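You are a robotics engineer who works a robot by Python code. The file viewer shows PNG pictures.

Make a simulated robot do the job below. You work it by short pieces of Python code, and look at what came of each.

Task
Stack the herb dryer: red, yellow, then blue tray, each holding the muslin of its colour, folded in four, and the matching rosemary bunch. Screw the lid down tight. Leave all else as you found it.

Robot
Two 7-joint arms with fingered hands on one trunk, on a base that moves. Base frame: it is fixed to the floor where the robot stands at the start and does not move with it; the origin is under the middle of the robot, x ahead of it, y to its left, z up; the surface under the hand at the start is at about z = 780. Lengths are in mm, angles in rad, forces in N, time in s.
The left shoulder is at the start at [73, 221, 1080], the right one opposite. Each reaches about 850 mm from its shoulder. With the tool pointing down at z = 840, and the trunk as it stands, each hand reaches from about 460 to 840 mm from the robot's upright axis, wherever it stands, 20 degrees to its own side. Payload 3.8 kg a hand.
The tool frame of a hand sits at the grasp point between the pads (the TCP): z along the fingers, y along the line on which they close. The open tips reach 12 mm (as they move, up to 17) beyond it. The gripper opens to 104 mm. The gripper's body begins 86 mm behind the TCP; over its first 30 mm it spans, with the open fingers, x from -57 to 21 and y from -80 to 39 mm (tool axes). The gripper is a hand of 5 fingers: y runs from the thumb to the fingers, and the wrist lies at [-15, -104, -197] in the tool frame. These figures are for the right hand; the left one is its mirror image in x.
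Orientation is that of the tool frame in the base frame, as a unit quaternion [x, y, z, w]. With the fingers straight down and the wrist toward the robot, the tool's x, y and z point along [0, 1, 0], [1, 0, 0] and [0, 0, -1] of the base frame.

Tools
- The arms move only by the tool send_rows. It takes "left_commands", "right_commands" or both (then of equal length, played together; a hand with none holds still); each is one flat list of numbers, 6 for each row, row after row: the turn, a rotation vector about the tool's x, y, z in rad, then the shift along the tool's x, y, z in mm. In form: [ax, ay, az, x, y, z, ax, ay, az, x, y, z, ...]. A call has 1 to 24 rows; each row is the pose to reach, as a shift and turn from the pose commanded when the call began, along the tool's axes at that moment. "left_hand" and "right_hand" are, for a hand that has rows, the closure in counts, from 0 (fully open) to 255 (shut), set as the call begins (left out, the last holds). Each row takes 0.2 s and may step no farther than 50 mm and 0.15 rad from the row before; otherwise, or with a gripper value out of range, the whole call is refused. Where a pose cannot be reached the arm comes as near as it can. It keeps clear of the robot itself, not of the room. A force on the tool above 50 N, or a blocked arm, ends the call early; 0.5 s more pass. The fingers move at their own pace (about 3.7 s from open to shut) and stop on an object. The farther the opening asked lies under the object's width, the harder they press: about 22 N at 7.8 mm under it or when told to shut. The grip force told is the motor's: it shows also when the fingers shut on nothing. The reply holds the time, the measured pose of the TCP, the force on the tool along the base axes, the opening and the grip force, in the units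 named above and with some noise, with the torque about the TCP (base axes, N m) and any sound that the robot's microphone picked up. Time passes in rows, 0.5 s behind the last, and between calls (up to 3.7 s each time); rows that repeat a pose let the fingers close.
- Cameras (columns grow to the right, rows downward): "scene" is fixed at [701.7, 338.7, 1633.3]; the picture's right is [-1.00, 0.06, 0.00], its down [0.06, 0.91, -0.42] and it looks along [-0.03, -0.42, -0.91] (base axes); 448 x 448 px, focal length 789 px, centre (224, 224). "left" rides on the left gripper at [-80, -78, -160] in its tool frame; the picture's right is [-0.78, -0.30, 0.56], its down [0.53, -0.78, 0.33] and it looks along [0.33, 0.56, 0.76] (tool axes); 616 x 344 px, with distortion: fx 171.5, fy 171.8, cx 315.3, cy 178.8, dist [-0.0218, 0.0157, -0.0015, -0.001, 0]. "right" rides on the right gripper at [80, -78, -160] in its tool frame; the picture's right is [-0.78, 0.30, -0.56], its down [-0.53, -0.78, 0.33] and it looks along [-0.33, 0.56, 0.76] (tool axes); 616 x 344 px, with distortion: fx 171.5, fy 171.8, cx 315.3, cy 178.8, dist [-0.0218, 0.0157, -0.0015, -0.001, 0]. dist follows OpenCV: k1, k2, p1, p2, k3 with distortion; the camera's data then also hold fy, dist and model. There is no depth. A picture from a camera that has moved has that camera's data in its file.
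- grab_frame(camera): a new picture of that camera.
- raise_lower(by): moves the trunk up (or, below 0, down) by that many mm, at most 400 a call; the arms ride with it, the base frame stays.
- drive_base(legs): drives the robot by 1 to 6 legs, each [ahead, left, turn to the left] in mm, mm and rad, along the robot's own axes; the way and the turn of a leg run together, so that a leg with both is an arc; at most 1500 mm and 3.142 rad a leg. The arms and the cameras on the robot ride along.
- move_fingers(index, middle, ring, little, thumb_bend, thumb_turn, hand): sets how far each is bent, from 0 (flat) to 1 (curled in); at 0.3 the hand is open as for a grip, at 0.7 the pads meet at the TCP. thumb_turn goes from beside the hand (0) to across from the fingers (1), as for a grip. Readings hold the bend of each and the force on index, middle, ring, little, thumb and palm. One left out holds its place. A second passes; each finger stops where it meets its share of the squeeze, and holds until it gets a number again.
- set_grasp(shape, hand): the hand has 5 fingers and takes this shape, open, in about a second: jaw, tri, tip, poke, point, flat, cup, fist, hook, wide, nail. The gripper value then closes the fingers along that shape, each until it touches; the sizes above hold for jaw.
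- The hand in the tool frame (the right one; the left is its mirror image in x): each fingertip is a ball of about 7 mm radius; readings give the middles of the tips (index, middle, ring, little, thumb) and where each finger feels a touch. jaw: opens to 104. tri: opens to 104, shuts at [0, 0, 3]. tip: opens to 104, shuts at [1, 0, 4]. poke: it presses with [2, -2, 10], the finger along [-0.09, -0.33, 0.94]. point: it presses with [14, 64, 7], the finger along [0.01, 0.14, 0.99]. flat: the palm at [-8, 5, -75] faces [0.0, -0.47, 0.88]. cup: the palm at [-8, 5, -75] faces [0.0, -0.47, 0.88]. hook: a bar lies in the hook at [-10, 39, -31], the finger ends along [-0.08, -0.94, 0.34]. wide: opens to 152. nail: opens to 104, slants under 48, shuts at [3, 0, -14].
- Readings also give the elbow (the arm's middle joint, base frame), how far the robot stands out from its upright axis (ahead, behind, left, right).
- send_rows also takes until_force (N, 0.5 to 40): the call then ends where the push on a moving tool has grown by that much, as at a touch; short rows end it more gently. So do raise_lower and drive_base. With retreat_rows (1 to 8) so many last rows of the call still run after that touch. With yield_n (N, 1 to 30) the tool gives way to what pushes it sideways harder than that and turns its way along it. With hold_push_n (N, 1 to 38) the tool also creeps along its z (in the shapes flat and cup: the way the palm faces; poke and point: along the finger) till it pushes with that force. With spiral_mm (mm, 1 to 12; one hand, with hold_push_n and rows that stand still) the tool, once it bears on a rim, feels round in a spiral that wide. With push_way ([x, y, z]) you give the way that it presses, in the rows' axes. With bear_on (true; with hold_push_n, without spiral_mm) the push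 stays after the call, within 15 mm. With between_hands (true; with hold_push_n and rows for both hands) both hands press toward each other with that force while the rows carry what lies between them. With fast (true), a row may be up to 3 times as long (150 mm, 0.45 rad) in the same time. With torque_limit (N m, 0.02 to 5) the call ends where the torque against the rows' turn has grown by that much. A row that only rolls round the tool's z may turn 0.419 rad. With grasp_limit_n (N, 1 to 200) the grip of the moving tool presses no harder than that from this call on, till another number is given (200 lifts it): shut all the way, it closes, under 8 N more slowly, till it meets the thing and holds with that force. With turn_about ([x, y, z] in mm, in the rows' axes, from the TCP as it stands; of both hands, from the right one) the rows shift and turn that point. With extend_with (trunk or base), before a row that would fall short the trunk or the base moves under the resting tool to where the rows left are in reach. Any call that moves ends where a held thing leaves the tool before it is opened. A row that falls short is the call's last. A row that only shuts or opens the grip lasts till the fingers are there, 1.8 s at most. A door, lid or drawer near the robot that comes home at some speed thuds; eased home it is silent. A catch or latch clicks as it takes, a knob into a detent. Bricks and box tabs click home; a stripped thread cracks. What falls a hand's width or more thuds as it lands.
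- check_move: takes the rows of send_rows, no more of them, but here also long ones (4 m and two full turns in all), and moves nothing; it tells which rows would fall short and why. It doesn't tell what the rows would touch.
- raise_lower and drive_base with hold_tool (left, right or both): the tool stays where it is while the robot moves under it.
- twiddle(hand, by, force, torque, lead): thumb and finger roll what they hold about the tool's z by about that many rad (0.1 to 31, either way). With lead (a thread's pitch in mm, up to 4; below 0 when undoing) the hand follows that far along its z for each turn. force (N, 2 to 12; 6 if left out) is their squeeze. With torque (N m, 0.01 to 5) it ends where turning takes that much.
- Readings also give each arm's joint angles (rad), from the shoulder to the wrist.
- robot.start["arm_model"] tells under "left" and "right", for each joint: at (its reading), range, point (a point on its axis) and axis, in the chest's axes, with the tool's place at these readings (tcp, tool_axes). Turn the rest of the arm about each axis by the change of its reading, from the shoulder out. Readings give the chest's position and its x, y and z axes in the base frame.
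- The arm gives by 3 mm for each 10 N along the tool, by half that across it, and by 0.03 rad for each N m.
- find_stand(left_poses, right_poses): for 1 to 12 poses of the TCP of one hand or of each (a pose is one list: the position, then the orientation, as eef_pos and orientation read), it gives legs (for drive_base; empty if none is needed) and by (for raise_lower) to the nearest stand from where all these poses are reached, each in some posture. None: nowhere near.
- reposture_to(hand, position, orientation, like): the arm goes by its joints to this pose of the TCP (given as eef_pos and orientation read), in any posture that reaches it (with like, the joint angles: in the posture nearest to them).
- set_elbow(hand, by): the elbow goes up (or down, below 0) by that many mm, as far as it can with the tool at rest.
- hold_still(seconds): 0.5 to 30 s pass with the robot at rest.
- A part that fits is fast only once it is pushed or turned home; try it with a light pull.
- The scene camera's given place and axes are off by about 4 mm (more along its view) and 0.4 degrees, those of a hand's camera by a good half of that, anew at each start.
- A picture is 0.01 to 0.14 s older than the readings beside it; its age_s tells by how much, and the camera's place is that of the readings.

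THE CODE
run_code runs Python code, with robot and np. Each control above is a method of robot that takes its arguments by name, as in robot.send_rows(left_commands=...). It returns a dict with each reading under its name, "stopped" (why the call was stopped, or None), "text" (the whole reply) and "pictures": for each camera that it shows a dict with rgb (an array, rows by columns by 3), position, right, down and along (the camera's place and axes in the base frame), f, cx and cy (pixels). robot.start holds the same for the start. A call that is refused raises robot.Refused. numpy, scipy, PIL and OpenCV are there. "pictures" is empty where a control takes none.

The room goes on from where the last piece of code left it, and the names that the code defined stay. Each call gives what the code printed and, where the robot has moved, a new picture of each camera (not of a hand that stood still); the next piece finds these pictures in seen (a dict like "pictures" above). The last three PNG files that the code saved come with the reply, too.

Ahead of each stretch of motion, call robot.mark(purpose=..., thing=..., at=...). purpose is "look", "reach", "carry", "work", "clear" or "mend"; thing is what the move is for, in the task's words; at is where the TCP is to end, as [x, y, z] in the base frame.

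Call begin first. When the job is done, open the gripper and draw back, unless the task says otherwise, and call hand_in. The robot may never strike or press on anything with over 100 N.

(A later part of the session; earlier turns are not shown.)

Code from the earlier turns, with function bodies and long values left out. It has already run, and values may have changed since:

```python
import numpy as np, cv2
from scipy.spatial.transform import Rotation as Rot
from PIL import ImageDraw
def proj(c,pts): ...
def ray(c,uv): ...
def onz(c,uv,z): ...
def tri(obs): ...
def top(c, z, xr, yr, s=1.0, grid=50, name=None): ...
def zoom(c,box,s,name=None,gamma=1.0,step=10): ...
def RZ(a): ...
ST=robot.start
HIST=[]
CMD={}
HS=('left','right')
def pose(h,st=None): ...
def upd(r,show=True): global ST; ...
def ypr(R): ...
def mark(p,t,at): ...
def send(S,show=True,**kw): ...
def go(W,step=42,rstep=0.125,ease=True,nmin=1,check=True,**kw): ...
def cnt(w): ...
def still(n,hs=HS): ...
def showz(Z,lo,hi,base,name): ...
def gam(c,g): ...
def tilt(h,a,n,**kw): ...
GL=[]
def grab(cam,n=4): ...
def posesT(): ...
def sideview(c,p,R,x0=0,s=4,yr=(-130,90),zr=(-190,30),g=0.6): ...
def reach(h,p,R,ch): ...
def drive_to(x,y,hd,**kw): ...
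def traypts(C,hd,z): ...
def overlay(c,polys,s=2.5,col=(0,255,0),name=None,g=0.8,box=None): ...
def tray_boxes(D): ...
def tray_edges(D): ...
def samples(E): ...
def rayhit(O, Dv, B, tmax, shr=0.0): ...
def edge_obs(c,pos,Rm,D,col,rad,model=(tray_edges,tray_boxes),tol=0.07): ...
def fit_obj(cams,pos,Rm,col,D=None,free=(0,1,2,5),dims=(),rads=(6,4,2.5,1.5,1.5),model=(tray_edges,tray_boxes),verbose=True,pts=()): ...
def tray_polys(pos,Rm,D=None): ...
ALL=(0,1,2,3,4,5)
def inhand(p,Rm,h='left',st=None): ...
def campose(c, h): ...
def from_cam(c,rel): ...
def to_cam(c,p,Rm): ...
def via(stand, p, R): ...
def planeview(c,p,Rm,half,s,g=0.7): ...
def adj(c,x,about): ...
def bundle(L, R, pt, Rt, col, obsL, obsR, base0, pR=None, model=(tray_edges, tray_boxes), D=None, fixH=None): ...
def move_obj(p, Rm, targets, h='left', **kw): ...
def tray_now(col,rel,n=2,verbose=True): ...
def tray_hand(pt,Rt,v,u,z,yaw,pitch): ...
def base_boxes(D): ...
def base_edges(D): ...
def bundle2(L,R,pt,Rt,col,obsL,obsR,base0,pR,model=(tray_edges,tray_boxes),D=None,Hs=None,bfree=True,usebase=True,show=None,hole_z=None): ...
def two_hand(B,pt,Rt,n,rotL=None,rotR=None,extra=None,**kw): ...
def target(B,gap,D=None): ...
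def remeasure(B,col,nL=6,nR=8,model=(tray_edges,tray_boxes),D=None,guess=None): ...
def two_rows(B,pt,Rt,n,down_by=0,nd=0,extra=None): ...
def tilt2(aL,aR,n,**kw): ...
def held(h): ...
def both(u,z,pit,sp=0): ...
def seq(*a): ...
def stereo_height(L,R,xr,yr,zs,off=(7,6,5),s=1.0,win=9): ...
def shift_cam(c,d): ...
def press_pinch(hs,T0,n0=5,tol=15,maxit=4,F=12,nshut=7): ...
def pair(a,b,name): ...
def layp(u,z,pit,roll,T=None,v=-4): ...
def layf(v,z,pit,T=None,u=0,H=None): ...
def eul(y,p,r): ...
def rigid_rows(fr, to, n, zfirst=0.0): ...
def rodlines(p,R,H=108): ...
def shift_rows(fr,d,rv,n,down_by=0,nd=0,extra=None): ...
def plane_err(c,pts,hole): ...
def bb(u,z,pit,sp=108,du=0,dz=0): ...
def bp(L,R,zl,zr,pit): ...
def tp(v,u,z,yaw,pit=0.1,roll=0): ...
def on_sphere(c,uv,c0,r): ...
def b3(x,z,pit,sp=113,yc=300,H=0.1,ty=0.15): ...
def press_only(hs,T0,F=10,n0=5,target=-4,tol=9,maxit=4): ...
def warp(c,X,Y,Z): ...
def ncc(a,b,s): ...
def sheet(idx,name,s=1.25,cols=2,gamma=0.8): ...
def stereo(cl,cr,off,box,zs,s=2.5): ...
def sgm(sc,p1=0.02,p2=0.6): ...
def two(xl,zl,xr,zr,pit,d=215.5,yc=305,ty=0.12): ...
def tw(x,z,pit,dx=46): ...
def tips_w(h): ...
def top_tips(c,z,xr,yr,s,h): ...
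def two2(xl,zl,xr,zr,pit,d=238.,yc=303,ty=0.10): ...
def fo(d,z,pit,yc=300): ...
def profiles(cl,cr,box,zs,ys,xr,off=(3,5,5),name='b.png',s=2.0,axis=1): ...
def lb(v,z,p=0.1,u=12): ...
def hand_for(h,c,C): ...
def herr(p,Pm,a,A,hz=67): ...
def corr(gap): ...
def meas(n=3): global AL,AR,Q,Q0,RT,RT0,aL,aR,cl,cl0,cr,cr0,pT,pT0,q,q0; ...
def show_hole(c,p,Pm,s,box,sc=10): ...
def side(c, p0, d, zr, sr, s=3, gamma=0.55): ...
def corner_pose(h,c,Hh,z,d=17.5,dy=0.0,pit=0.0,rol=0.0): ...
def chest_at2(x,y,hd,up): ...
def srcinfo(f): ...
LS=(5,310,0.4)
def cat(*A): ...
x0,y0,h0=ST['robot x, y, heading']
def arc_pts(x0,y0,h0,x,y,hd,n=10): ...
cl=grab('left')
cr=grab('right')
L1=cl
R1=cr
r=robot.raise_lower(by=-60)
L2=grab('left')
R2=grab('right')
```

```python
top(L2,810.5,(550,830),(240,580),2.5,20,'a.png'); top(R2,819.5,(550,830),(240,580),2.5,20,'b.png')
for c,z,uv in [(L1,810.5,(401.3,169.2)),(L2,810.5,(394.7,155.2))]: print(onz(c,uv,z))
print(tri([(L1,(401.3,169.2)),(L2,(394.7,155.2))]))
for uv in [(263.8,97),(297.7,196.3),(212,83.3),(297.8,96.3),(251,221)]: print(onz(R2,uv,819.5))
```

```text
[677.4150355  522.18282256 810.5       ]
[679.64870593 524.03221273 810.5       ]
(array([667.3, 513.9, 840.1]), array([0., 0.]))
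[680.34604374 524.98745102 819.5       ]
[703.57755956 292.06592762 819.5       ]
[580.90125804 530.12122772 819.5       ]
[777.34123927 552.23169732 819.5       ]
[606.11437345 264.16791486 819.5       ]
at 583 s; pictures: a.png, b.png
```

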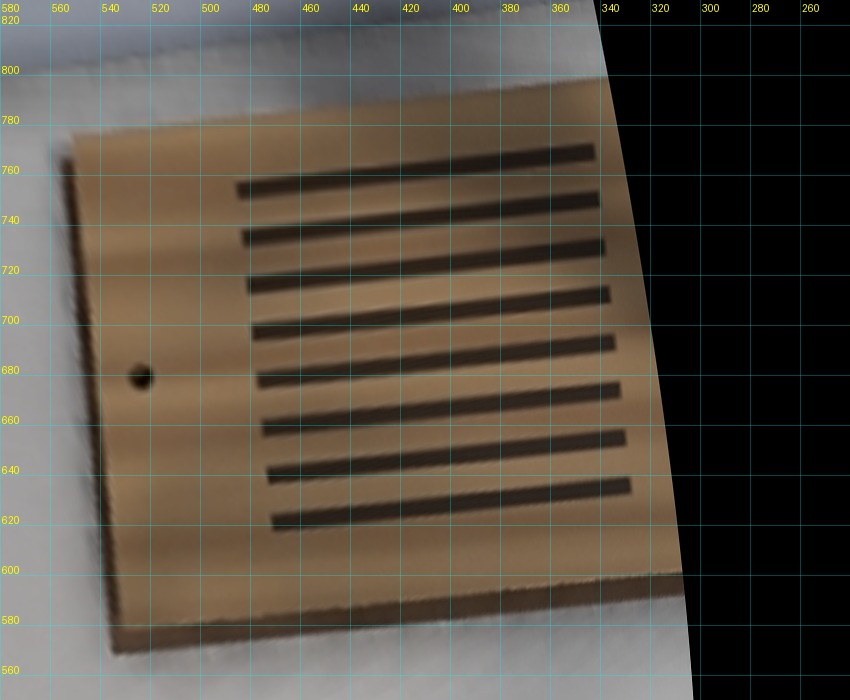

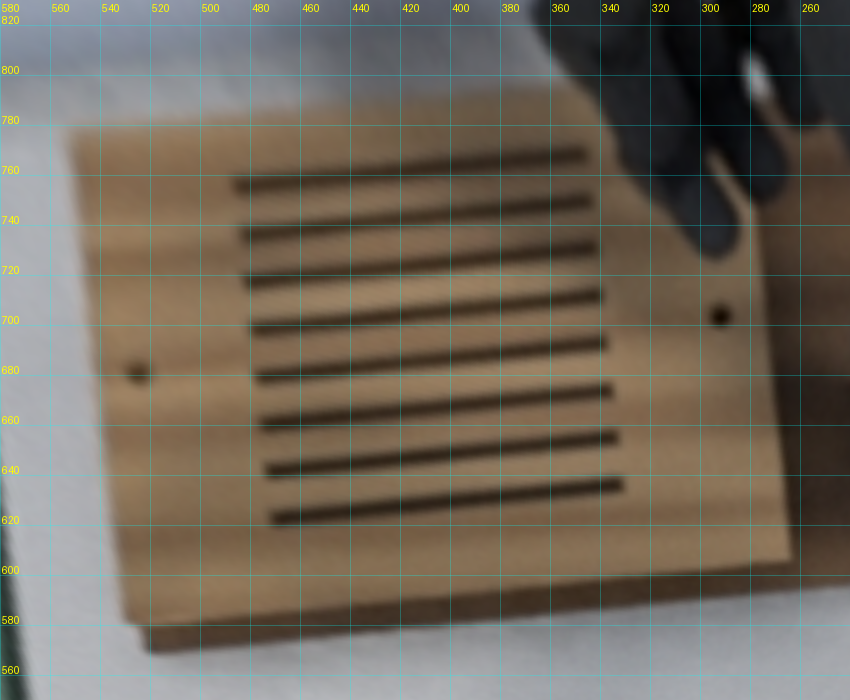

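```python
from scipy import ndimage as ndi
from scipy.optimize import least_squares
LD={'sp':19.0,'sl':71.5}
def lid_rect(c,p,Rm,s=2.0,ext=(105,140)):
    vs=np.arange(-ext[0],ext[0],1/s); us=np.arange(-ext[1],ext[1],1/s)
    V,U=np.meshgrid(vs,us,indexing='ij')
    X=p+V[...,None]*Rm[:,0]+U[...,None]*Rm[:,1]
    uv=np.nan_to_num(proj(c,X),nan=-1e4).clip(-1e4,1e4).astype(np.float32)
    im=cv2.remap(np.asarray(c['rgb'],np.float32),uv[...,0],uv[...,1],cv2.INTER_CUBIC)
    hh,ww=c['rgb'].shape[:2]
    ok=(uv[...,0]>2)&(uv[...,0]<ww-3)&(uv[...,1]>2)&(uv[...,1]<hh-3)
    return im,ok,vs,us
def lid_obs(c,p,Rm,D=LD,rad=8):
    s=2.0
    im,ok,vs,us=lid_rect(c,p,Rm,s)
    g=im[...,0]+im[...,1]
    wood=ok&(im[...,0]>im[...,2]*1.25)&(g>60)
    samp=lambda A,v,u: ndi.map_coordinates(A.astype(float),[(v-vs[0])*s,(u-us[0])*s],order=1,mode='constant')
    O=[]
    W3=lambda v,u: p+v*Rm[:,0]+u*Rm[:,1]
    for k in range(8):
        v0=(k-3.5)*D['sp']; cs=[]
        for u in (-60,-40,-20,0,20,40,60):
            t=np.arange(-9.5,9.51,.25)
            pr=np.mean([samp(g,v0+t,np.full_like(t,u+du)) for du in np.arange(-6,7,1.)],0)
            w=np.array([samp(wood,np.array([v0-9.5,v0+9.5]),np.array([u+du]*2,float)) for du in (-6,0,6)])
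            if w.min()<.9: continue
            bg=np.interp(t,[t[0],t[-1]],[pr[:6].mean(),pr[-6:].mean()]); d=1-pr/bg
            if d.max()<.3: continue
            d=np.clip(d-.35*d.max(),0,None); cv=v0+(d*t).sum()/d.sum(); cs.append((u,cv))
            O.append(('v',k,u,proj(c,W3(cv,u)[None])[0]))
        for sg in (1,-1):
            near=[x for x in cs if x[0]==sg*60]
            if not near: continue
            cv=near[0][1]
            t=np.arange(-11,11.01,.25); uu=sg*(D['sl']+t)
            if samp(wood,np.array([cv,cv-9.5,cv+9.5]),np.array([uu[-1],uu[44],uu[44]])).min()<.9: continue
            pr=np.mean([samp(g,np.full_like(t,cv+dv),uu) for dv in (-1,0,1)],0)
            lo,hi=pr[:10].mean(),pr[-10:].mean()
            if lo>.7*hi: continue
            f=np.clip((pr-lo)/(hi-lo),0,1); ue=sg*(D['sl']+t[-1]-f.sum()*.25+.125)
            O.append(('u',k,sg,proj(c,W3(cv,ue)[None])[0]))
    for sg in (1,-1):
        a,b=np.meshgrid(np.arange(-10,10.1,.5),np.arange(-10,10.1,.5),indexing='ij')
        rr=np.hypot(a,b); ring=(rr>8.5)&(rr<10)
        if samp(wood,a[ring],sg*116+b[ring]).mean()<.97: continue
        pr=samp(g,a,sg*116+b); d=1-pr/pr[ring].mean(); d[rr>9]=0
        if d.max()<.3: continue
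        d=np.clip(d-.2,0,.15); O.append(('h',0,sg,proj(c,W3((d*a).sum()/d.sum(),sg*116+(d*b).sum()/d.sum())[None])[0]))
    return O
def fit_lid(cams,p,Rm,free=(0,1,2,5),dims=(),D=None,it=4,verbose=True,hw=1.0):
    D=dict(D or LD); p=np.array(p,float); Rm=np.array(Rm)
    for _ in range(it):
        obs=[(c,o) for c in cams for o in lid_obs(c,p,Rm,D)]
        rays=np.array([ray(c,o[3]) for c,o in obs]).reshape(-1,3); org=np.array([c['position'] for c,o in obs],float)
        def un(x):
            z=np.zeros(6); z[list(free)]=x[:len(free)]; D2=dict(D)
            for i,k in enumerate(dims): D2[k]=D[k]+x[len(free)+i]
            return p+z[:3],Rot.from_rotvec(z[3:]/100).as_matrix()@Rm,D2
        def f(x):
            q,M,D2=un(x); t=((q-org)@M[:,2])/(rays@M[:,2]); X=(org+rays*t[:,None]-q)@M; res=[]
            for (c,o),y,tt in zip(obs,X,t):
                w=171./tt
                if o[0]=='v': res.append(w*(y[0]-(o[1]-3.5)*D2['sp']))
                elif o[0]=='u': res.append(w*(y[1]-o[2]*D2['sl']))
                else: res+=[hw*w*y[0],hw*w*(y[1]-o[2]*116)]
            return np.array(res)
        sol=least_squares(f,np.zeros(len(free)+len(dims)),loss='cauchy',f_scale=.3)
        p,Rm,D=un(sol.x)
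    if verbose: print('lid',p.round(1),Rot.from_matrix(Rm).as_euler('ZYX').round(4),'n',len(obs),'holes',sum(o[0]=='h' for c,o in obs),'mad %.2f'%np.median(abs(sol.fun)),{k:round(v,2) for k,v in D.items()})
    return p,Rm,D
for c,p0 in [(L1,(689,407,810.5)),(L2,(691,408,810.5)),(R1,(692,408,819.5)),(R2,(692,408,819.5))]:
    fit_lid([c],p0,RZ(0.1),free=(0,1,2,3,4,5),dims=('sl',))
    fit_lid([c],p0,RZ(0.1),free=(0,1,2,3,4,5),dims=('sl','sp'))
```

```text
lid [693.6 407.4 814.1] [ 0.1132  0.0103 -0.0098] n 73 holes 1 mad 0.01 {'sp': 19.0, 'sl': np.float64(71.22)}
lid [692.7 407.4 816.2] [ 0.1132  0.0038 -0.0104] n 73 holes 1 mad 0.01 {'sp': np.float64(18.84), 'sl': np.float64(70.82)}
lid [693.5 407.  814. ] [ 0.107   0.0084 -0.0028] n 71 holes 1 mad 0.02 {'sp': 19.0, 'sl': np.float64(71.22)}
lid [692.8 407.  815.4] [ 0.1065  0.0019 -0.0042] n 71 holes 1 mad 0.01 {'sp': np.float64(18.85), 'sl': np.float64(70.9)}
lid [696.7 409.1 820. ] [ 0.1061 -0.0037  0.013 ] n 74 holes 2 mad 0.05 {'sp': 19.0, 'sl': np.float64(70.49)}
lid [696.  408.5 821.4] [ 0.1026 -0.0119  0.0065] n 74 holes 2 mad 0.05 {'sp': np.float64(18.84), 'sl': np.float64(70.41)}
lid [695.6 408.3 819.6] [ 0.1073 -0.004   0.014 ] n 74 holes 2 mad 0.05 {'sp': 19.0, 'sl': np.float64(70.41)}
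lid [694.7 407.5 821.1] [ 0.1037 -0.0107  0.0081] n 74 holes 2 mad 0.04 {'sp': np.float64(18.82), 'sl': np.float64(70.29)}
at 583 s; pictures: none, as the robot has not moved
```

```python
LD={'sp':18.85,'sl':70.7}
fit_lid.__defaults__=fit_lid.__defaults__
lL,lLR,_=fit_lid([L2],(693,407,815),RZ(0.106),free=(0,1,2,5),D=LD)
lR,lRR,_=fit_lid([R2],(695,408,821),RZ(0.106),free=(0,1,2,5),D=LD)
top(R2,787,(760,960),(60,620),1.6,20,'a.png'); top(L2,782,(760,960),(200,640),1.8,20,'b.png')
for h,c in (('left',lL),('right',lR)):
    p,Rm=corner_pose(h,c,0.106,810); print(h,p.round(1),ypr(Rm))
print(ST['right_fingertips'])
```

```text
lid [692.8 407.  815.5] [0.1082 0.     0.    ] n 71 holes 1 mad 0.03 {'sp': 18.85, 'sl': 70.7}
lid [694.1 407.1 822. ] [0.0999 0.     0.    ] n 74 holes 2 mad 0.06 {'sp': 18.85, 'sl': 70.7}
left [600.4 514.3 810. ] [ 0.891 -0.     0.   ]
right [786.5 299.8 810. ] [ 0.891 -0.     0.   ]
[[6.4, 23.0, 4.0], [-10.9, 22.7, 3.9], [-27.7, 22.9, -0.2], [-41.5, 25.6, -12.3], [0.0, -23.7, 2.9]]
at 583 s; pictures: a.png, b.png
```

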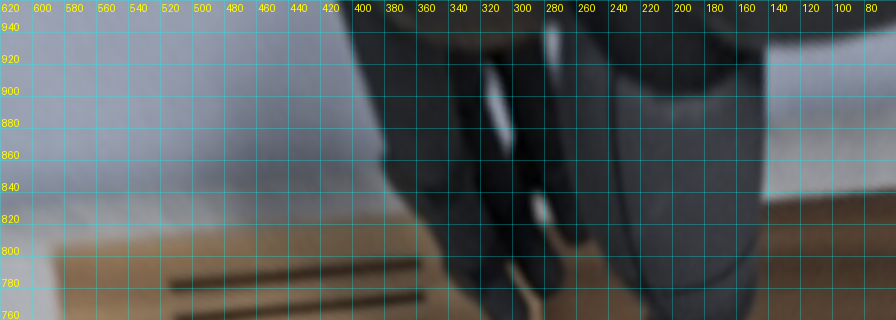

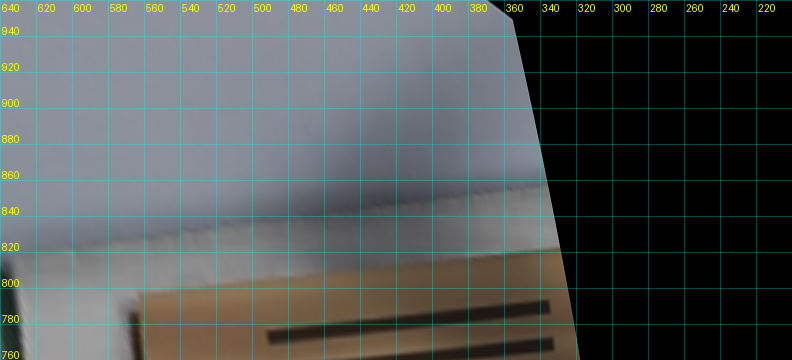

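```python
seenk=set()
for s in HIST:
    for h in HS:
        if h+'_shape' in s:
            k=(s[h+'_shape'],h,round(s[h+'_grip_width']/8))
            if k not in seenk:
                seenk.add(k)
for k in sorted(seenk):
    for s in HIST:
        h=k[1]
        if h+'_shape' in s and (s[h+'_shape'],h,round(s[h+'_grip_width']/8))==k:
            print(k,s[h+'_grip_width'],s[h+'_bend'],s[h+'_fingertips']); break
```

```text
('jaw', 'left', 0) 0.0 [0.7, 0.72, 0.72, 0.72, 0.7, 1.0] [[-6.1, 2.2, 3.9], [9.7, 0.9, 2.3], [27.7, 0.3, 1.2], [42.4, 2.3, -12.0], [1.1, -1.6, 3.1]]
('jaw', 'left', 1) 9.1 [0.68, 0.7, 0.7, 0.7, 0.68, 1.0] [[-4.8, 11.3, 3.2], [10.8, 8.1, 1.9], [28.6, 6.4, 0.2], [42.4, 8.3, -12.3], [-2.2, -2.4, -1.2]]
('jaw', 'left', 3) 26.1 [0.61, 0.61, 0.61, 0.61, 0.6, 1.0] [[-6.3, 19.1, 4.8], [10.9, 19.8, 3.9], [28.1, 20.2, 0.3], [42.3, 21.4, -11.9], [-0.2, -20.1, 2.4]]
('jaw', 'left', 4) 28.6 [0.59, 0.59, 0.59, 0.59, 0.58, 1.0] [[-5.3, 21.6, 4.5], [11.0, 20.9, 4.6], [27.7, 21.6, -0.5], [43.5, 23.9, -12.9], [0.0, -21.6, 3.2]]
('jaw', 'left', 5) 36.5 [0.56, 0.57, 0.57, 0.57, 0.55, 1.0] [[-6.5, 25.3, 3.8], [10.7, 25.6, 3.9], [28.1, 24.7, -0.4], [42.2, 26.8, -12.5], [-0.4, -26.1, 2.9]]
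('jaw', 'left', 13) 103.7 [0.3, 0.3, 0.3, 0.3, 0.3, 0.97] [[-6.5, 57.8, 2.9], [11.2, 59.0, 4.1], [27.1, 59.8, -0.1], [42.6, 57.0, -19.3], [0.2, -59.1, 2.0]]
('jaw', 'right', 0) 0.0 [0.68, 0.7, 0.72, 0.72, 0.7, 1.0] [[7.0, 3.8, 3.5], [-11.4, 4.3, 4.3], [-28.3, -0.5, 0.8], [-42.6, 2.0, -12.2], [-1.4, -2.8, 4.1]]
('jaw', 'right', 1) 7.7 [0.67, 0.69, 0.7, 0.71, 0.65, 1.0] [[5.7, 11.3, 4.3], [-11.6, 8.4, 3.0], [-28.3, 7.0, -0.2], [-42.5, 6.2, -12.7], [0.6, -13.8, 3.3]]
('jaw', 'right', 2) 12.0 [0.68, 0.68, 0.69, 0.69, 0.68, 1.0] [[4.9, 11.2, 3.1], [-11.3, 10.6, 3.3], [-27.6, 8.1, 1.0], [-42.0, 10.4, -11.4], [2.3, -0.3, -2.6]]
('jaw', 'right', 3) 26.1 [0.59, 0.59, 0.59, 0.59, 0.6, 1.0] [[6.2, 20.1, 4.6], [-11.0, 21.0, 4.9], [-26.9, 20.5, 0.3], [-42.6, 23.7, -13.4], [0.3, -22.6, 2.9]]
('jaw', 'right', 4) 28.5 [0.59, 0.59, 0.59, 0.59, 0.58, 1.0] [[6.4, 20.9, 4.2], [-11.6, 21.1, 4.5], [-26.9, 22.1, 0.1], [-42.4, 23.8, -12.3], [0.3, -21.7, 2.5]]
('jaw', 'right', 5) 36.4 [0.56, 0.56, 0.56, 0.56, 0.56, 1.0] [[6.3, 25.4, 4.1], [-10.8, 25.6, 4.0], [-27.0, 25.9, 1.1], [-42.8, 27.4, -12.6], [-0.4, -25.0, 2.9]]
('jaw', 'right', 13) 103.7 [0.3, 0.3, 0.3, 0.3, 0.3, 0.97] [[6.3, 57.9, 3.2], [-11.0, 59.0, 3.6], [-28.5, 58.9, 0.2], [-43.1, 56.7, -18.8], [0.4, -59.6, 1.6]]
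at 583 s; pictures: none, as the robot has not moved
```

```python
mark('reach','lid',[786,300,814])
r=robot.set_grasp(shape='tri',hand='right'); upd(r)
print(ST['right_fingertips'],ST['right_bend'])
```

```text
t 584.3 stopped: None base [-2.9, 310.5, 0.399]
  l [541.6 531.5 949.9] [ 0.887 -0.008 -0.003] F [-0.1, 0.8, 0.8] T [-0.14, 0.03, -0.07] w 30.4 g 0.1 [0.1, 0.1, 0.0, 0.1, 0.0, 0.1] el [242.8, 688.9, 1061.1]
  r [636.7 250.4 950. ] [ 0.887 -0.     0.   ] F [-0.7, 0.2, 0.1] T [-0.03, -0.1, -0.06] w 96.9 g 0.0 [0.1, 0.0, 0.0, 0.1, 0.0, 0.1] el [385.9, -4.2, 938.9]
  >> stops so far: 2, the hardest at 72 N
[[8.9, 57.0, 3.1], [-8.7, 59.0, 4.6], [-26.0, -7.0, -50.0], [-36.0, -9.5, -57.2], [-0.5, -58.7, 1.6]] [0.32, 0.3, 0.92, 0.93, 0.33, 0.98]
at 584 s; pictures: scene, right
```

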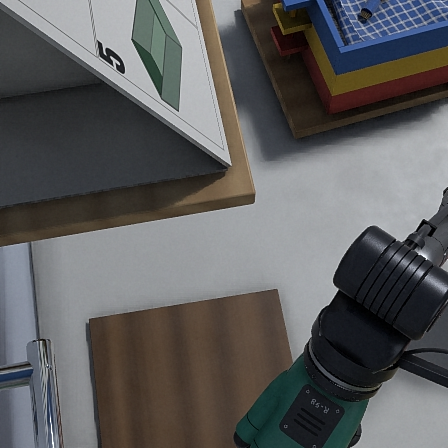

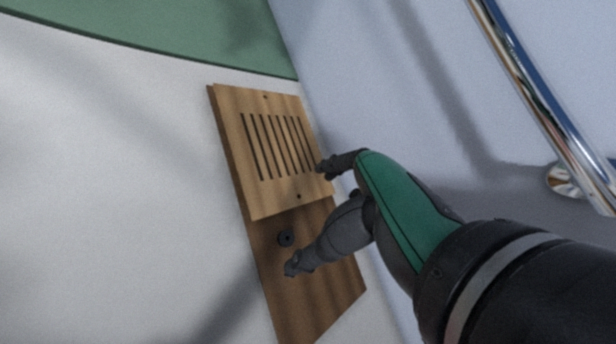

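```python
def lid_grip(h,c,Hh,z):
    p,Rm=corner_pose(h,c,Hh,z)
    return p+Rm[:,1]*(3.0 if h=='left' else 4.4),Rm
gl=lid_grip('left',lL,0.106,848); gr=lid_grip('right',lR,0.104,852)
print(gl[0],gr[0])
Wt={'left':[(gl[0]+[-22,6,38],gl[1]),gl],'right':[(np.array([725,281,882.]),gr[1]),gr]}
r=go(Wt,step=30,left_hand=cnt(80),right_hand=cnt(80))
L3=grab('left'); R3=grab('right')
lL3,lLR3,_=fit_lid([L3],lL,lLR,D=LD); lR3,lRR3,_=fit_lid([R3],lR,lRR,D=LD)
fit_lid([L3],lL,lLR,D=LD,free=ALL); fit_lid([R3],lR,lRR,D=LD,free=ALL)
print(ST['left_fingertips'],ST['right_fingertips'])
```

```text
[602.27079923 516.65382938 848.        ] [789.04668798 303.05278003 852.        ]
check: every row is in reach
t 586.6 stopped: None base [-2.9, 310.5, 0.399]
  l [601.9 516.5 848.1] [ 0.887 -0.003  0.001] F [-0.6, 0.7, 0.5] T [-0.1, -0.07, -0.08] w 79.0 g 0.1 [0.0, 0.0, 0.0, 0.0, 0.0, 0.0] el [263.1, 645.0, 1039.8]
  r [788.8 302.5 851.5] [ 0.887 -0.003  0.001] F [-0.5, -0.1, -0.2] T [0.03, -0.08, -0.03] w 82.2 g 0.1 [0.0, 0.0, 0.0, 0.0, 0.0, 0.1] el [435.0, 106.9, 963.2]
  >> left joints allow a turn about the tool's z of: [2.269, -0.698]
  >> right joints allow a turn about the tool's z of: [1.92, -0.349]
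  >> stops so far: 2, the hardest at 72 N
lid [694.7 407.4 813.2] [0.1096 0.     0.    ] n 62 holes 1 mad 0.04 {'sp': 18.85, 'sl': 70.7}
lid [697.8 408.1 817.8] [0.1023 0.     0.    ] n 74 holes 2 mad 0.09 {'sp': 18.85, 'sl': 70.7}
lid [694.7 407.6 813.5] [ 0.1064  0.0022 -0.0109] n 62 holes 1 mad 0.02 {'sp': 18.85, 'sl': 70.7}
lid [697.8 408.2 817.4] [ 0.1021 -0.0123  0.0059] n 74 holes 2 mad 0.03 {'sp': 18.85, 'sl': 70.7}
[[-5.8, 47.3, 4.0], [10.6, 47.3, 4.0], [27.9, 48.1, 1.0], [43.3, 48.0, -15.5], [-0.4, -47.7, 3.1]] [[8.6, 46.6, 4.6], [-8.8, 46.5, 4.6], [-25.3, -7.4, -54.5], [-37.1, -8.2, -61.5], [0.1, -48.7, 3.3]]
at 587 s; pictures: scene, right, left
```

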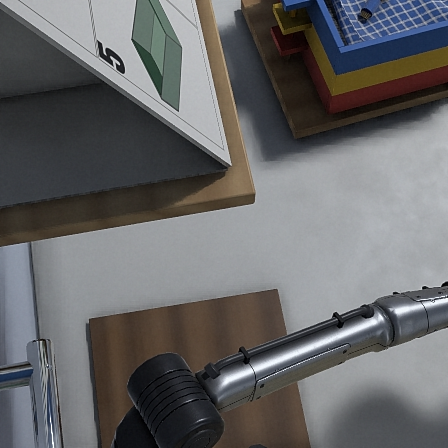

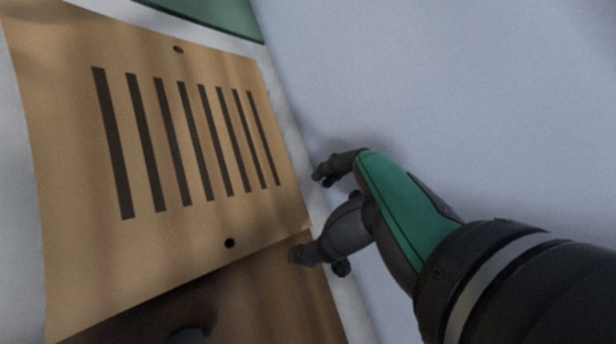

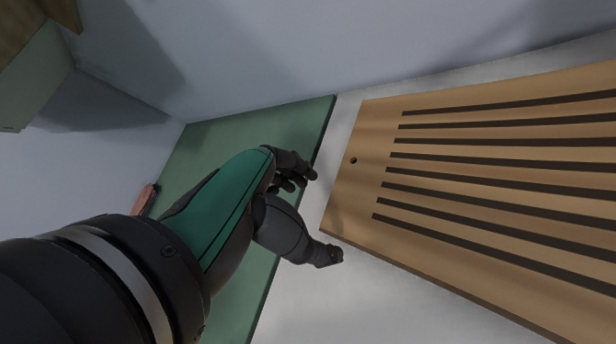

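```python
def ovl(c,box,s,pts=(),lines=(),name='a.png',gamma=0.8,circ=()):
    im=zoom(c,box,s,None,gamma); d=ImageDraw.Draw(im)
    T=lambda X:[((u-box[0]+.5)*s,(v-box[1]+.5)*s) for u,v in proj(c,np.array(X,float))]
    for a,b in lines: d.line(T(np.linspace(a,b,20)),fill=(0,255,255))
    for q in pts:
        (u,v),=T([q]); d.ellipse([u-2,v-2,u+2,v+2],fill=(255,0,0))
    for q,rad in circ:
        e=np.asarray(q)-c['position']; e/=np.linalg.norm(e); a=np.cross(e,[0,0,1.]); a/=np.linalg.norm(a); b=np.cross(e,a)
        d.line(T([q+rad*(a*np.cos(t)+b*np.sin(t)) for t in np.linspace(0,6.3,30)]),fill=(255,255,0))
    im.save(name); return im
def lid_lines(p,Rm,a=98,b=134):
    C=[p+Rm@np.array([x*a,y*b,0]) for x,y in((1,1),(1,-1),(-1,-1),(-1,1))]
    return [(C[i],C[(i+1)%4]) for i in range(4)]
lL3,lLR3,_=fit_lid([L3],lL,lLR,D=LD,free=ALL); lR3,lRR3,_=fit_lid([R3],lR,lRR,D=LD,free=ALL)
ovl(L3,(260,140,400,290),7,lines=lid_lines(lL3,lLR3),circ=[(t,7) for t in tips_w('left')],name='a.png')
ovl(R3,(220,140,360,290),7,lines=lid_lines(lR3,lRR3),circ=[(t,7) for t in tips_w('right')],name='b.png')
```

```text
lid [694.7 407.6 813.5] [ 0.1064  0.0022 -0.0109] n 62 holes 1 mad 0.02 {'sp': 18.85, 'sl': 70.7}
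lid [697.8 408.2 817.4] [ 0.1021 -0.0123  0.0059] n 74 holes 2 mad 0.03 {'sp': 18.85, 'sl': 70.7}
at 587 s; pictures: a.png, b.png
```

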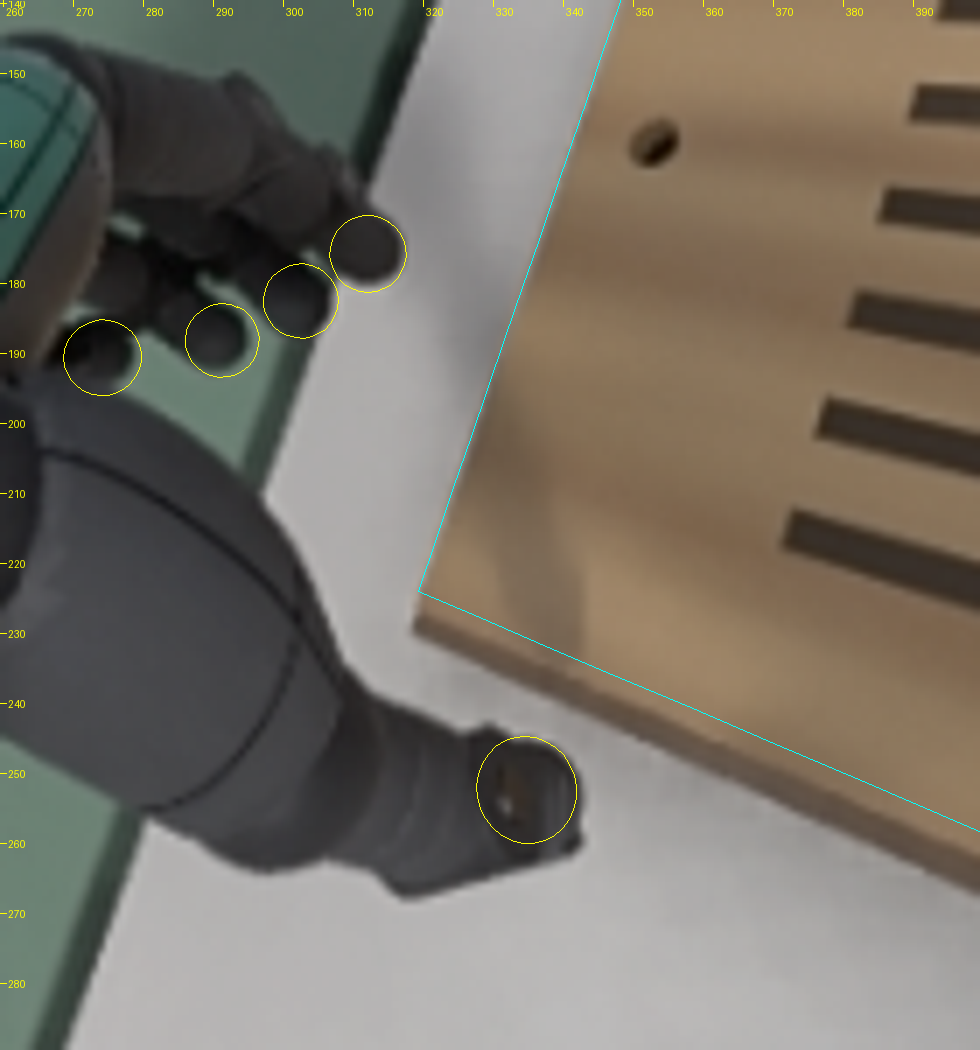

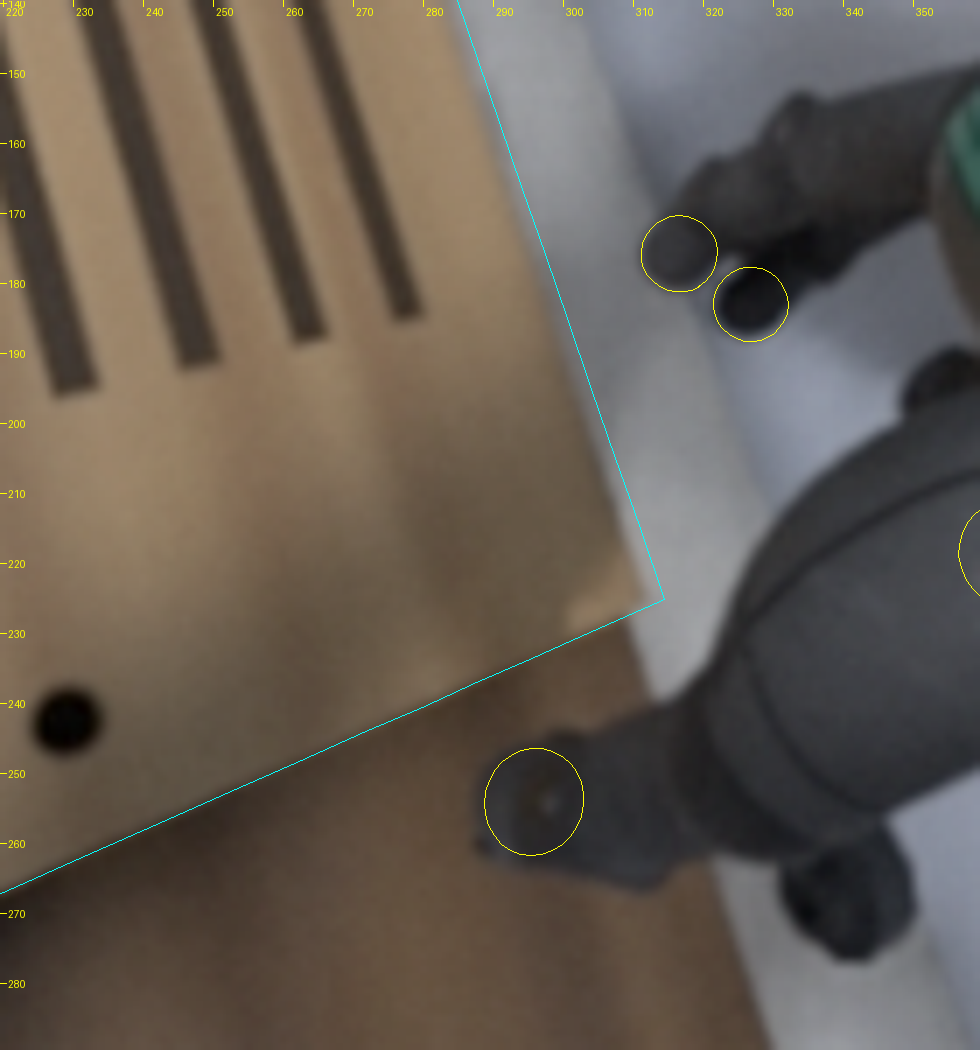

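```python
def lid_obs2(c,p,Rm,D):
    return lid_obs(c,p+Rm[:,0]*D['v0'],Rm,D)
def fit_lid(cams,p,Rm,free=(0,1,2,5),dims=(),D=None,it=4,verbose=True,hw=3.0):
    D=dict(D or LD); p=np.array(p,float); Rm=np.array(Rm)
    for _ in range(it):
        obs=[(c,o) for c in cams for o in lid_obs2(c,p,Rm,D) if o[0]!='h']+[(c,o) for c in cams for o in lid_obs(c,p,Rm,D) if o[0]=='h' and D.get('holes',1)]
        rays=np.array([ray(c,o[3]) for c,o in obs]).reshape(-1,3); org=np.array([c['position'] for c,o in obs],float)
        def un(x):
            z=np.zeros(6); z[list(free)]=x[:len(free)]; D2=dict(D)
            for i,k in enumerate(dims): D2[k]=D[k]+x[len(free)+i]
            return p+z[:3],Rot.from_rotvec(z[3:]/100).as_matrix()@Rm,D2
        def f(x):
            q,M,D2=un(x); t=((q-org)@M[:,2])/(rays@M[:,2]); X=(org+rays*t[:,None]-q)@M; res=[]
            for (c,o),y,tt in zip(obs,X,t):
                w=171./tt
                if o[0]=='v': res.append(w*(y[0]-D2['v0']-(o[1]-3.5)*D2['sp']))
                elif o[0]=='u': res.append(w*(y[1]-o[2]*D2['sl']))
                else: res+=[hw*w*y[0],hw*w*(y[1]-o[2]*116)]
            return np.array(res)
        sol=least_squares(f,np.zeros(len(free)+len(dims)),loss='soft_l1',f_scale=.3)
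        p,Rm,D=un(sol.x)
    nh=sum(o[0]=='h' for c,o in obs)
    if verbose: print('lid',p.round(1),Rot.from_matrix(Rm).as_euler('ZYX').round(4),'n',len(obs),'holes',nh,'mad %.2f'%np.median(abs(sol.fun)),{k:round(float(v),2) for k,v in D.items()},(sol.fun[-2*nh:]/hw).round(2) if nh else '')
    return p,Rm,D
LD={'sp':18.85,'sl':70.7,'v0':2.6}
for c,p0,R0 in [(R3,lR3,lRR3),(R2,lR,lRR),(L3,lL3,lLR3),(L2,lL,lLR)]:
    fit_lid([c],p0-[2.6,0,0],R0,free=ALL,dims=('sp','sl','v0'))
```

```text
lid [694.7 407.5 818.4] [ 0.1014 -0.0133 -0.0019] n 74 holes 2 mad 0.06 {'sp': 18.75, 'sl': 70.63, 'v0': 3.0} [-0.01 -0.07  0.   -0.04]
lid [691.4 407.  821.3] [ 0.1009 -0.0142  0.0059] n 74 holes 2 mad 0.05 {'sp': 18.76, 'sl': 70.31, 'v0': 3.1} [ 0.04 -0.03 -0.03 -0.02]
lid [692.3 408.2 811.1] [ 0.107   0.0034 -0.0089] n 64 holes 1 mad 0.01 {'sp': 19.08, 'sl': 70.55, 'v0': 3.23} [ 0. -0.]
lid [689.8 406.7 815.5] [ 0.1065  0.0022 -0.0039] n 71 holes 1 mad 0.01 {'sp': 18.85, 'sl': 70.89, 'v0': 2.99} [ 0. -0.]
at 587 s; pictures: none, as the robot has not moved
```

```python
LD={'sp':18.75,'sl':70.55,'v0':3.05}
lL3,lLR3,_=fit_lid([L3],lL3-[3,0,0],lLR3,free=ALL); lR3,lRR3,_=fit_lid([R3],lR3-[3,0,0],lRR3,free=ALL)
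ovl(L3,(300,80,400,250),6,lines=lid_lines(lL3,lLR3),name='a.png')
ovl(R3,(220,140,360,290),7,lines=lid_lines(lR3,lRR3),name='b.png')
for h,c,M in (('left',lL3,lLR3),('right',lR3,lRR3)):
    s=1 if h=='left' else -1
    cor=c+M@np.array([-s*98,s*134,0]); print(h,'corner',cor.round(1))
```

```text
lid [691.3 407.2 814.1] [ 0.1038 -0.0027 -0.0188] n 61 holes 1 mad 0.05 {'sp': 18.75, 'sl': 70.55, 'v0': 3.05} [-0.   -0.11]
lid [694.6 407.5 818.4] [ 0.1016 -0.0128 -0.0011] n 74 holes 2 mad 0.05 {'sp': 18.75, 'sl': 70.55, 'v0': 3.05} [ 0.02 -0.12  0.03 -0.02]
left corner [580.  530.3 811.3]
right corner [805.7 284.1 819.8]
at 587 s; pictures: a.png, b.png
```

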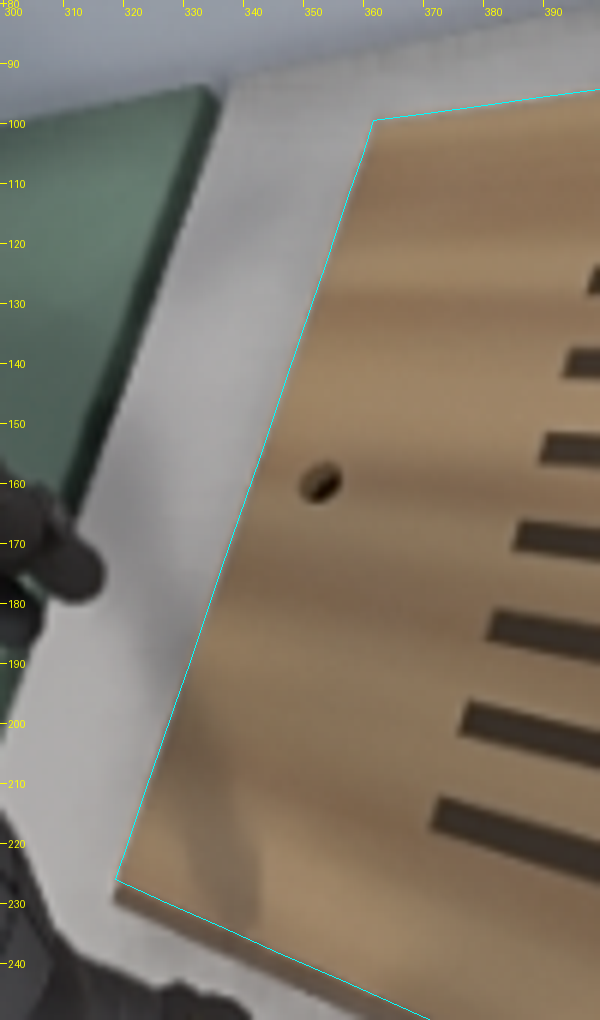

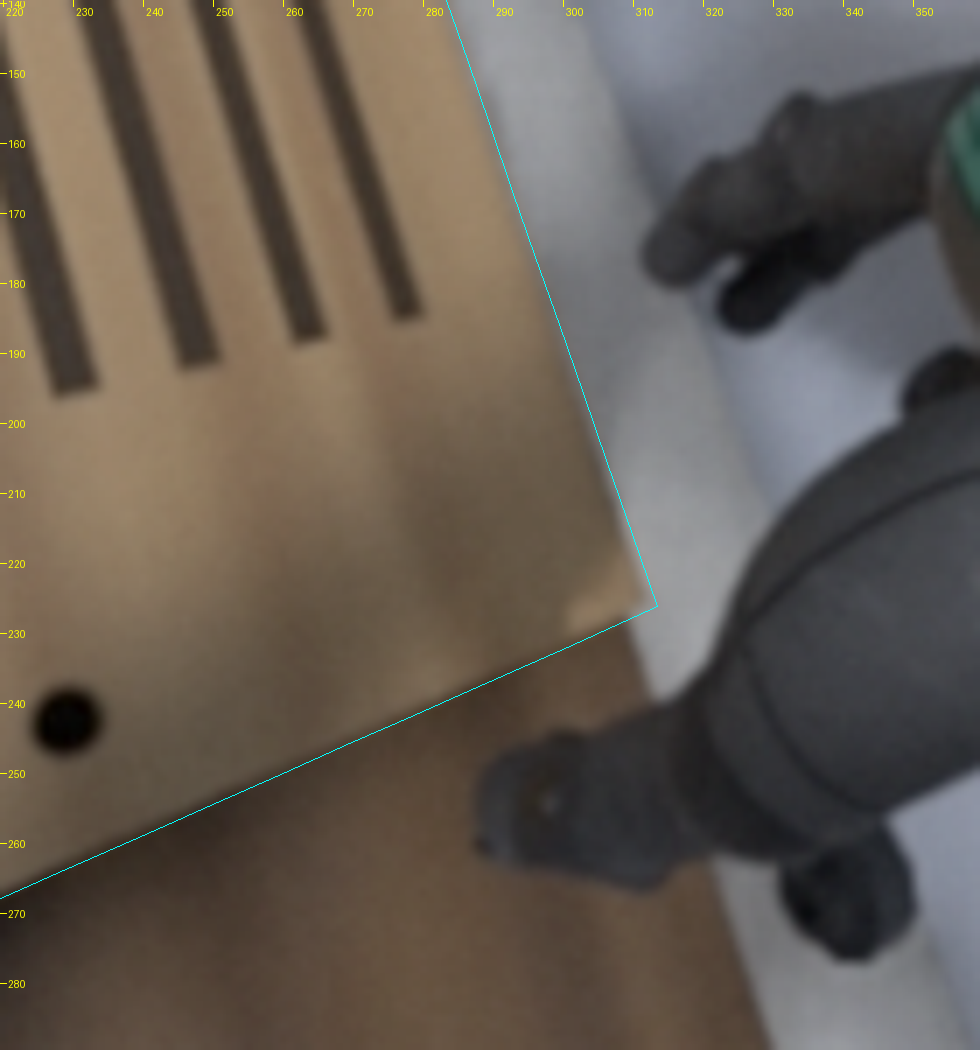

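```python
gl=lid_grip('left',np.array([691.3,407.2,0]),0.104,810.3); gr=lid_grip('right',np.array([694.2,407.6,0]),0.102,817.0)
print(gl[0],gr[0])
Wt={'left':[(gl[0]+[0,0,20],gl[1]),gl],'right':[(gr[0]+[0,0,18],gr[1]),gr]}
r=go(Wt,step=8,until_force=4)
L4=grab('left'); R4=grab('right')
lL4,lLR4,_=fit_lid([L4],lL3,lLR3,free=ALL); lR4,lRR4,_=fit_lid([R4],lR3,lRR3,free=ALL)
print(((tips_w('left')-lL4)@lLR4).round(1)); print(((tips_w('right')-lR4)@lRR4).round(1))
print(ST['left_finger forces'],ST['right_finger forces'])
```

```text
[601.0304198  517.04369784 810.3       ] [788.92230705 303.31417585 817.        ]
check: every row is in reach
t 588.7 stopped: None base [-2.9, 310.5, 0.399]
  l [601.7 517.9 810.2] [ 0.889  0.011 -0.   ] F [-0.4, 0.8, 0.7] T [-0.12, -0.01, -0.08] w 79.0 g 0.1 [0.0, 0.1, 0.0, 0.0, 0.0, 0.1] el [261.1, 645.0, 1024.9]
  r [789.  303.6 816.9] [ 0.886 -0.001  0.002] F [-0.5, -0.2, 0.0] T [0.02, -0.08, -0.03] w 82.2 g 0.1 [0.0, 0.1, 0.0, 0.1, 0.0, 0.1] el [429.0, 106.9, 948.9]
  >> left joints allow a turn about the tool's z of: [2.269, -0.698]
  >> right joints allow a turn about the tool's z of: [1.92, -0.349]
  >> stops so far: 2, the hardest at 72 N
lid [691.  408.  813.2] [ 0.1036 -0.0003 -0.0156] n 56 holes 1 mad 0.05 {'sp': 18.75, 'sl': 70.55, 'v0': 3.05} [ 0.06 -0.11]
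lid [694.8 407.4 817.5] [ 0.1007 -0.0121  0.0024] n 74 holes 2 mad 0.05 {'sp': 18.75, 'sl': 70.55, 'v0': 3.05} [ 0.08 -0.08  0.01  0.11]
[[ -39.9  148.    -4.1]
 [ -51.5  159.6   -4. ]
 [ -63.2  172.4   -0.8]
 [ -74.3  182.8   15.9]
 [-110.9   84.7   -5.2]]
[[ 110.1  -73.8   -6.3]
 [ 122.3  -86.2   -6.5]
 [  96.6 -135.8   53. ]
 [ 104.5 -144.7   59.9]
 [  48.7 -147.1   -4.1]]
[0.0, 0.1, 0.0, 0.0, 0.0, 0.1] [0.0, 0.1, 0.0, 0.1, 0.0, 0.1]
at 589 s; pictures: scene, right, left
```

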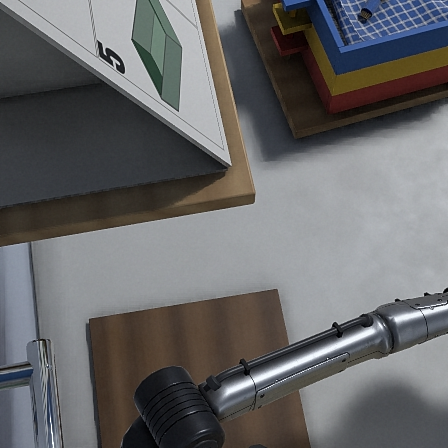

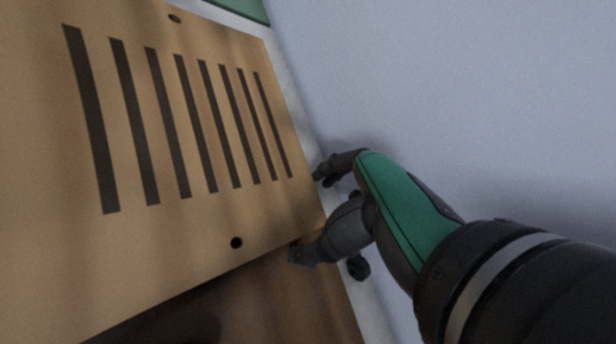

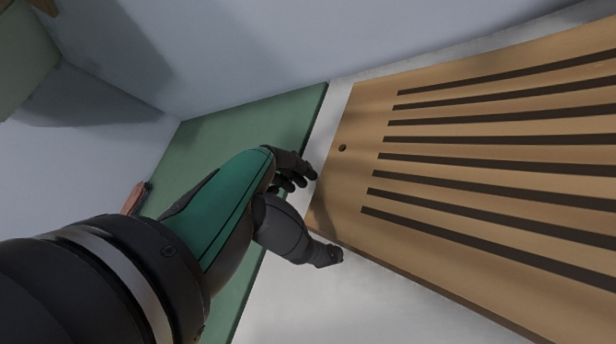

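```python
r=send(still(6),left_hand=255,right_hand=255,grasp_limit_n=14)
L5=grab('left'); R5=grab('right')
lL5,lLR5,_=fit_lid([L5],lL4,lLR4,free=ALL); lR5,lRR5,_=fit_lid([R5],lR4,lRR4,free=ALL)
print(((tips_w('left')-lL5)@lLR5).round(1)); print(((tips_w('right')-lR5)@lRR5).round(1))
print(ST['left_touch'],ST['right_touch'])
```

```text
t 591.9 stopped: None base [-2.9, 310.5, 0.399]
  l [600.4 519.5 814.6] [0.896 0.006 0.   ] F [-4.7, 6.3, 8.8] T [-0.15, 0.12, -0.03] w 39.2 g 13.9 [6.1, 6.0, 0.0, 0.0, 12.2, 0.1] el [261.2, 645.0, 1026.0]
  r [790.7 300.8 821.9] [ 0.881  0.005 -0.007] F [5.2, -5.5, 5.8] T [-0.06, -0.14, -0.09] w 32.3 g 13.9 [4.6, 9.9, 0.1, 0.1, 12.0, 0.1] el [430.0, 106.7, 950.9]
  >> left joints allow a turn about the tool's z of: [2.269, -0.698]
  >> right joints allow a turn about the tool's z of: [1.92, -0.349]
  >> stops so far: 2, the hardest at 72 N
lid [687.7 408.7 813.2] [ 0.09   -0.0002 -0.0168] n 56 holes 1 mad 0.05 {'sp': 18.75, 'sl': 70.55, 'v0': 3.05} [ 0.04 -0.1 ]
lid [691.5 408.2 817.4] [ 0.0873 -0.0126  0.0018] n 74 holes 2 mad 0.06 {'sp': 18.75, 'sl': 70.55, 'v0': 3.05} [ 0.07 -0.09  0.01  0.21]
[[-50.2 138.8   0.1]
 [-70.3 141.4   0.1]
 [-82.5 153.6   4.1]
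 [-91.  165.   16.5]
 [-97.8  99.8   0.1]]
[[ 105.4  -90.1    0.7]
 [ 107.8 -110.4   -0.4]
 [ 103.9 -137.3   69.4]
 [ 111.8 -146.2   74.4]
 [  75.9 -133.2    1.8]]
[[-8.8, 33.9, 10.8], [8.4, 20.4, 12.5], None, None, [1.0, -30.5, 10.3]] [[9.0, 28.1, 9.6], [-4.8, 12.9, 10.7], None, None, [0.0, -24.7, 9.9]]
at 592 s; pictures: scene, right, left
```

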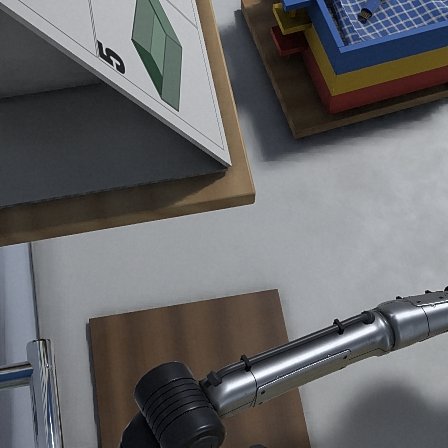

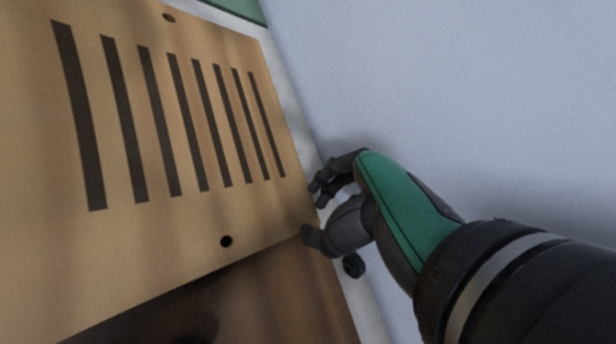

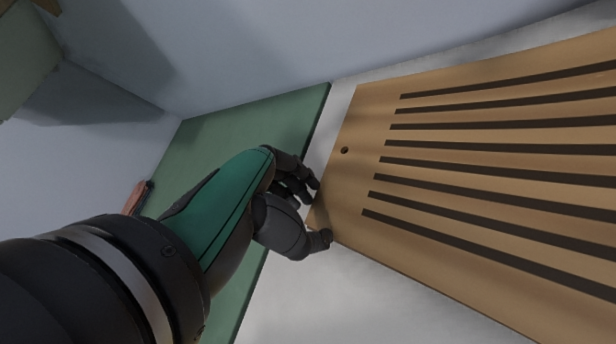

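```python
print(ST['left_fingertips'],ST['right_fingertips'],ST['left_bend'],ST['right_bend'])
def touch_w(h):
    p,Rm=pose(h); return [p+Rm@np.array(t) for t in ST[h+'_touch'] if t is not None]
print(((np.array(touch_w('left'))-lL5)@lLR5).round(1)); print(((np.array(touch_w('right'))-lR5)@lRR5).round(1))
ovl(L5,(270,150,370,270),9,lines=lid_lines(lL5,lLR5),circ=[(t,7) for t in tips_w('left')],pts=touch_w('left'),name='a.png',gamma=0.6)
ovl(R5,(270,150,370,270),9,lines=lid_lines(lR5,lRR5),circ=[(t,7) for t in tips_w('right')],pts=touch_w('right'),name='b.png',gamma=0.6)
```

```text
[[-5.1, 33.4, 3.8], [11.2, 21.3, 3.8], [28.5, 21.8, 0.0], [42.7, 24.3, -12.2], [2.3, -27.7, 2.8]] [[6.6, 29.4, 2.7], [-9.4, 16.6, 3.8], [-25.3, -5.7, -65.9], [-37.2, -6.5, -70.9], [-2.6, -22.0, 1.9]] [0.5, 0.59, 0.59, 0.59, 0.56, 1.0] [0.53, 0.64, 1.0, 1.0, 0.58, 1.0]
[[-47.1 136.8  -6.9]
 [-68.9 139.   -8.7]
 [-98.8  97.1  -7.5]]
[[ 102.8  -89.4   -6.2]
 [ 101.9 -109.9   -7.2]
 [  72.2 -133.3   -6.2]]
at 592 s; pictures: a.png, b.png
```

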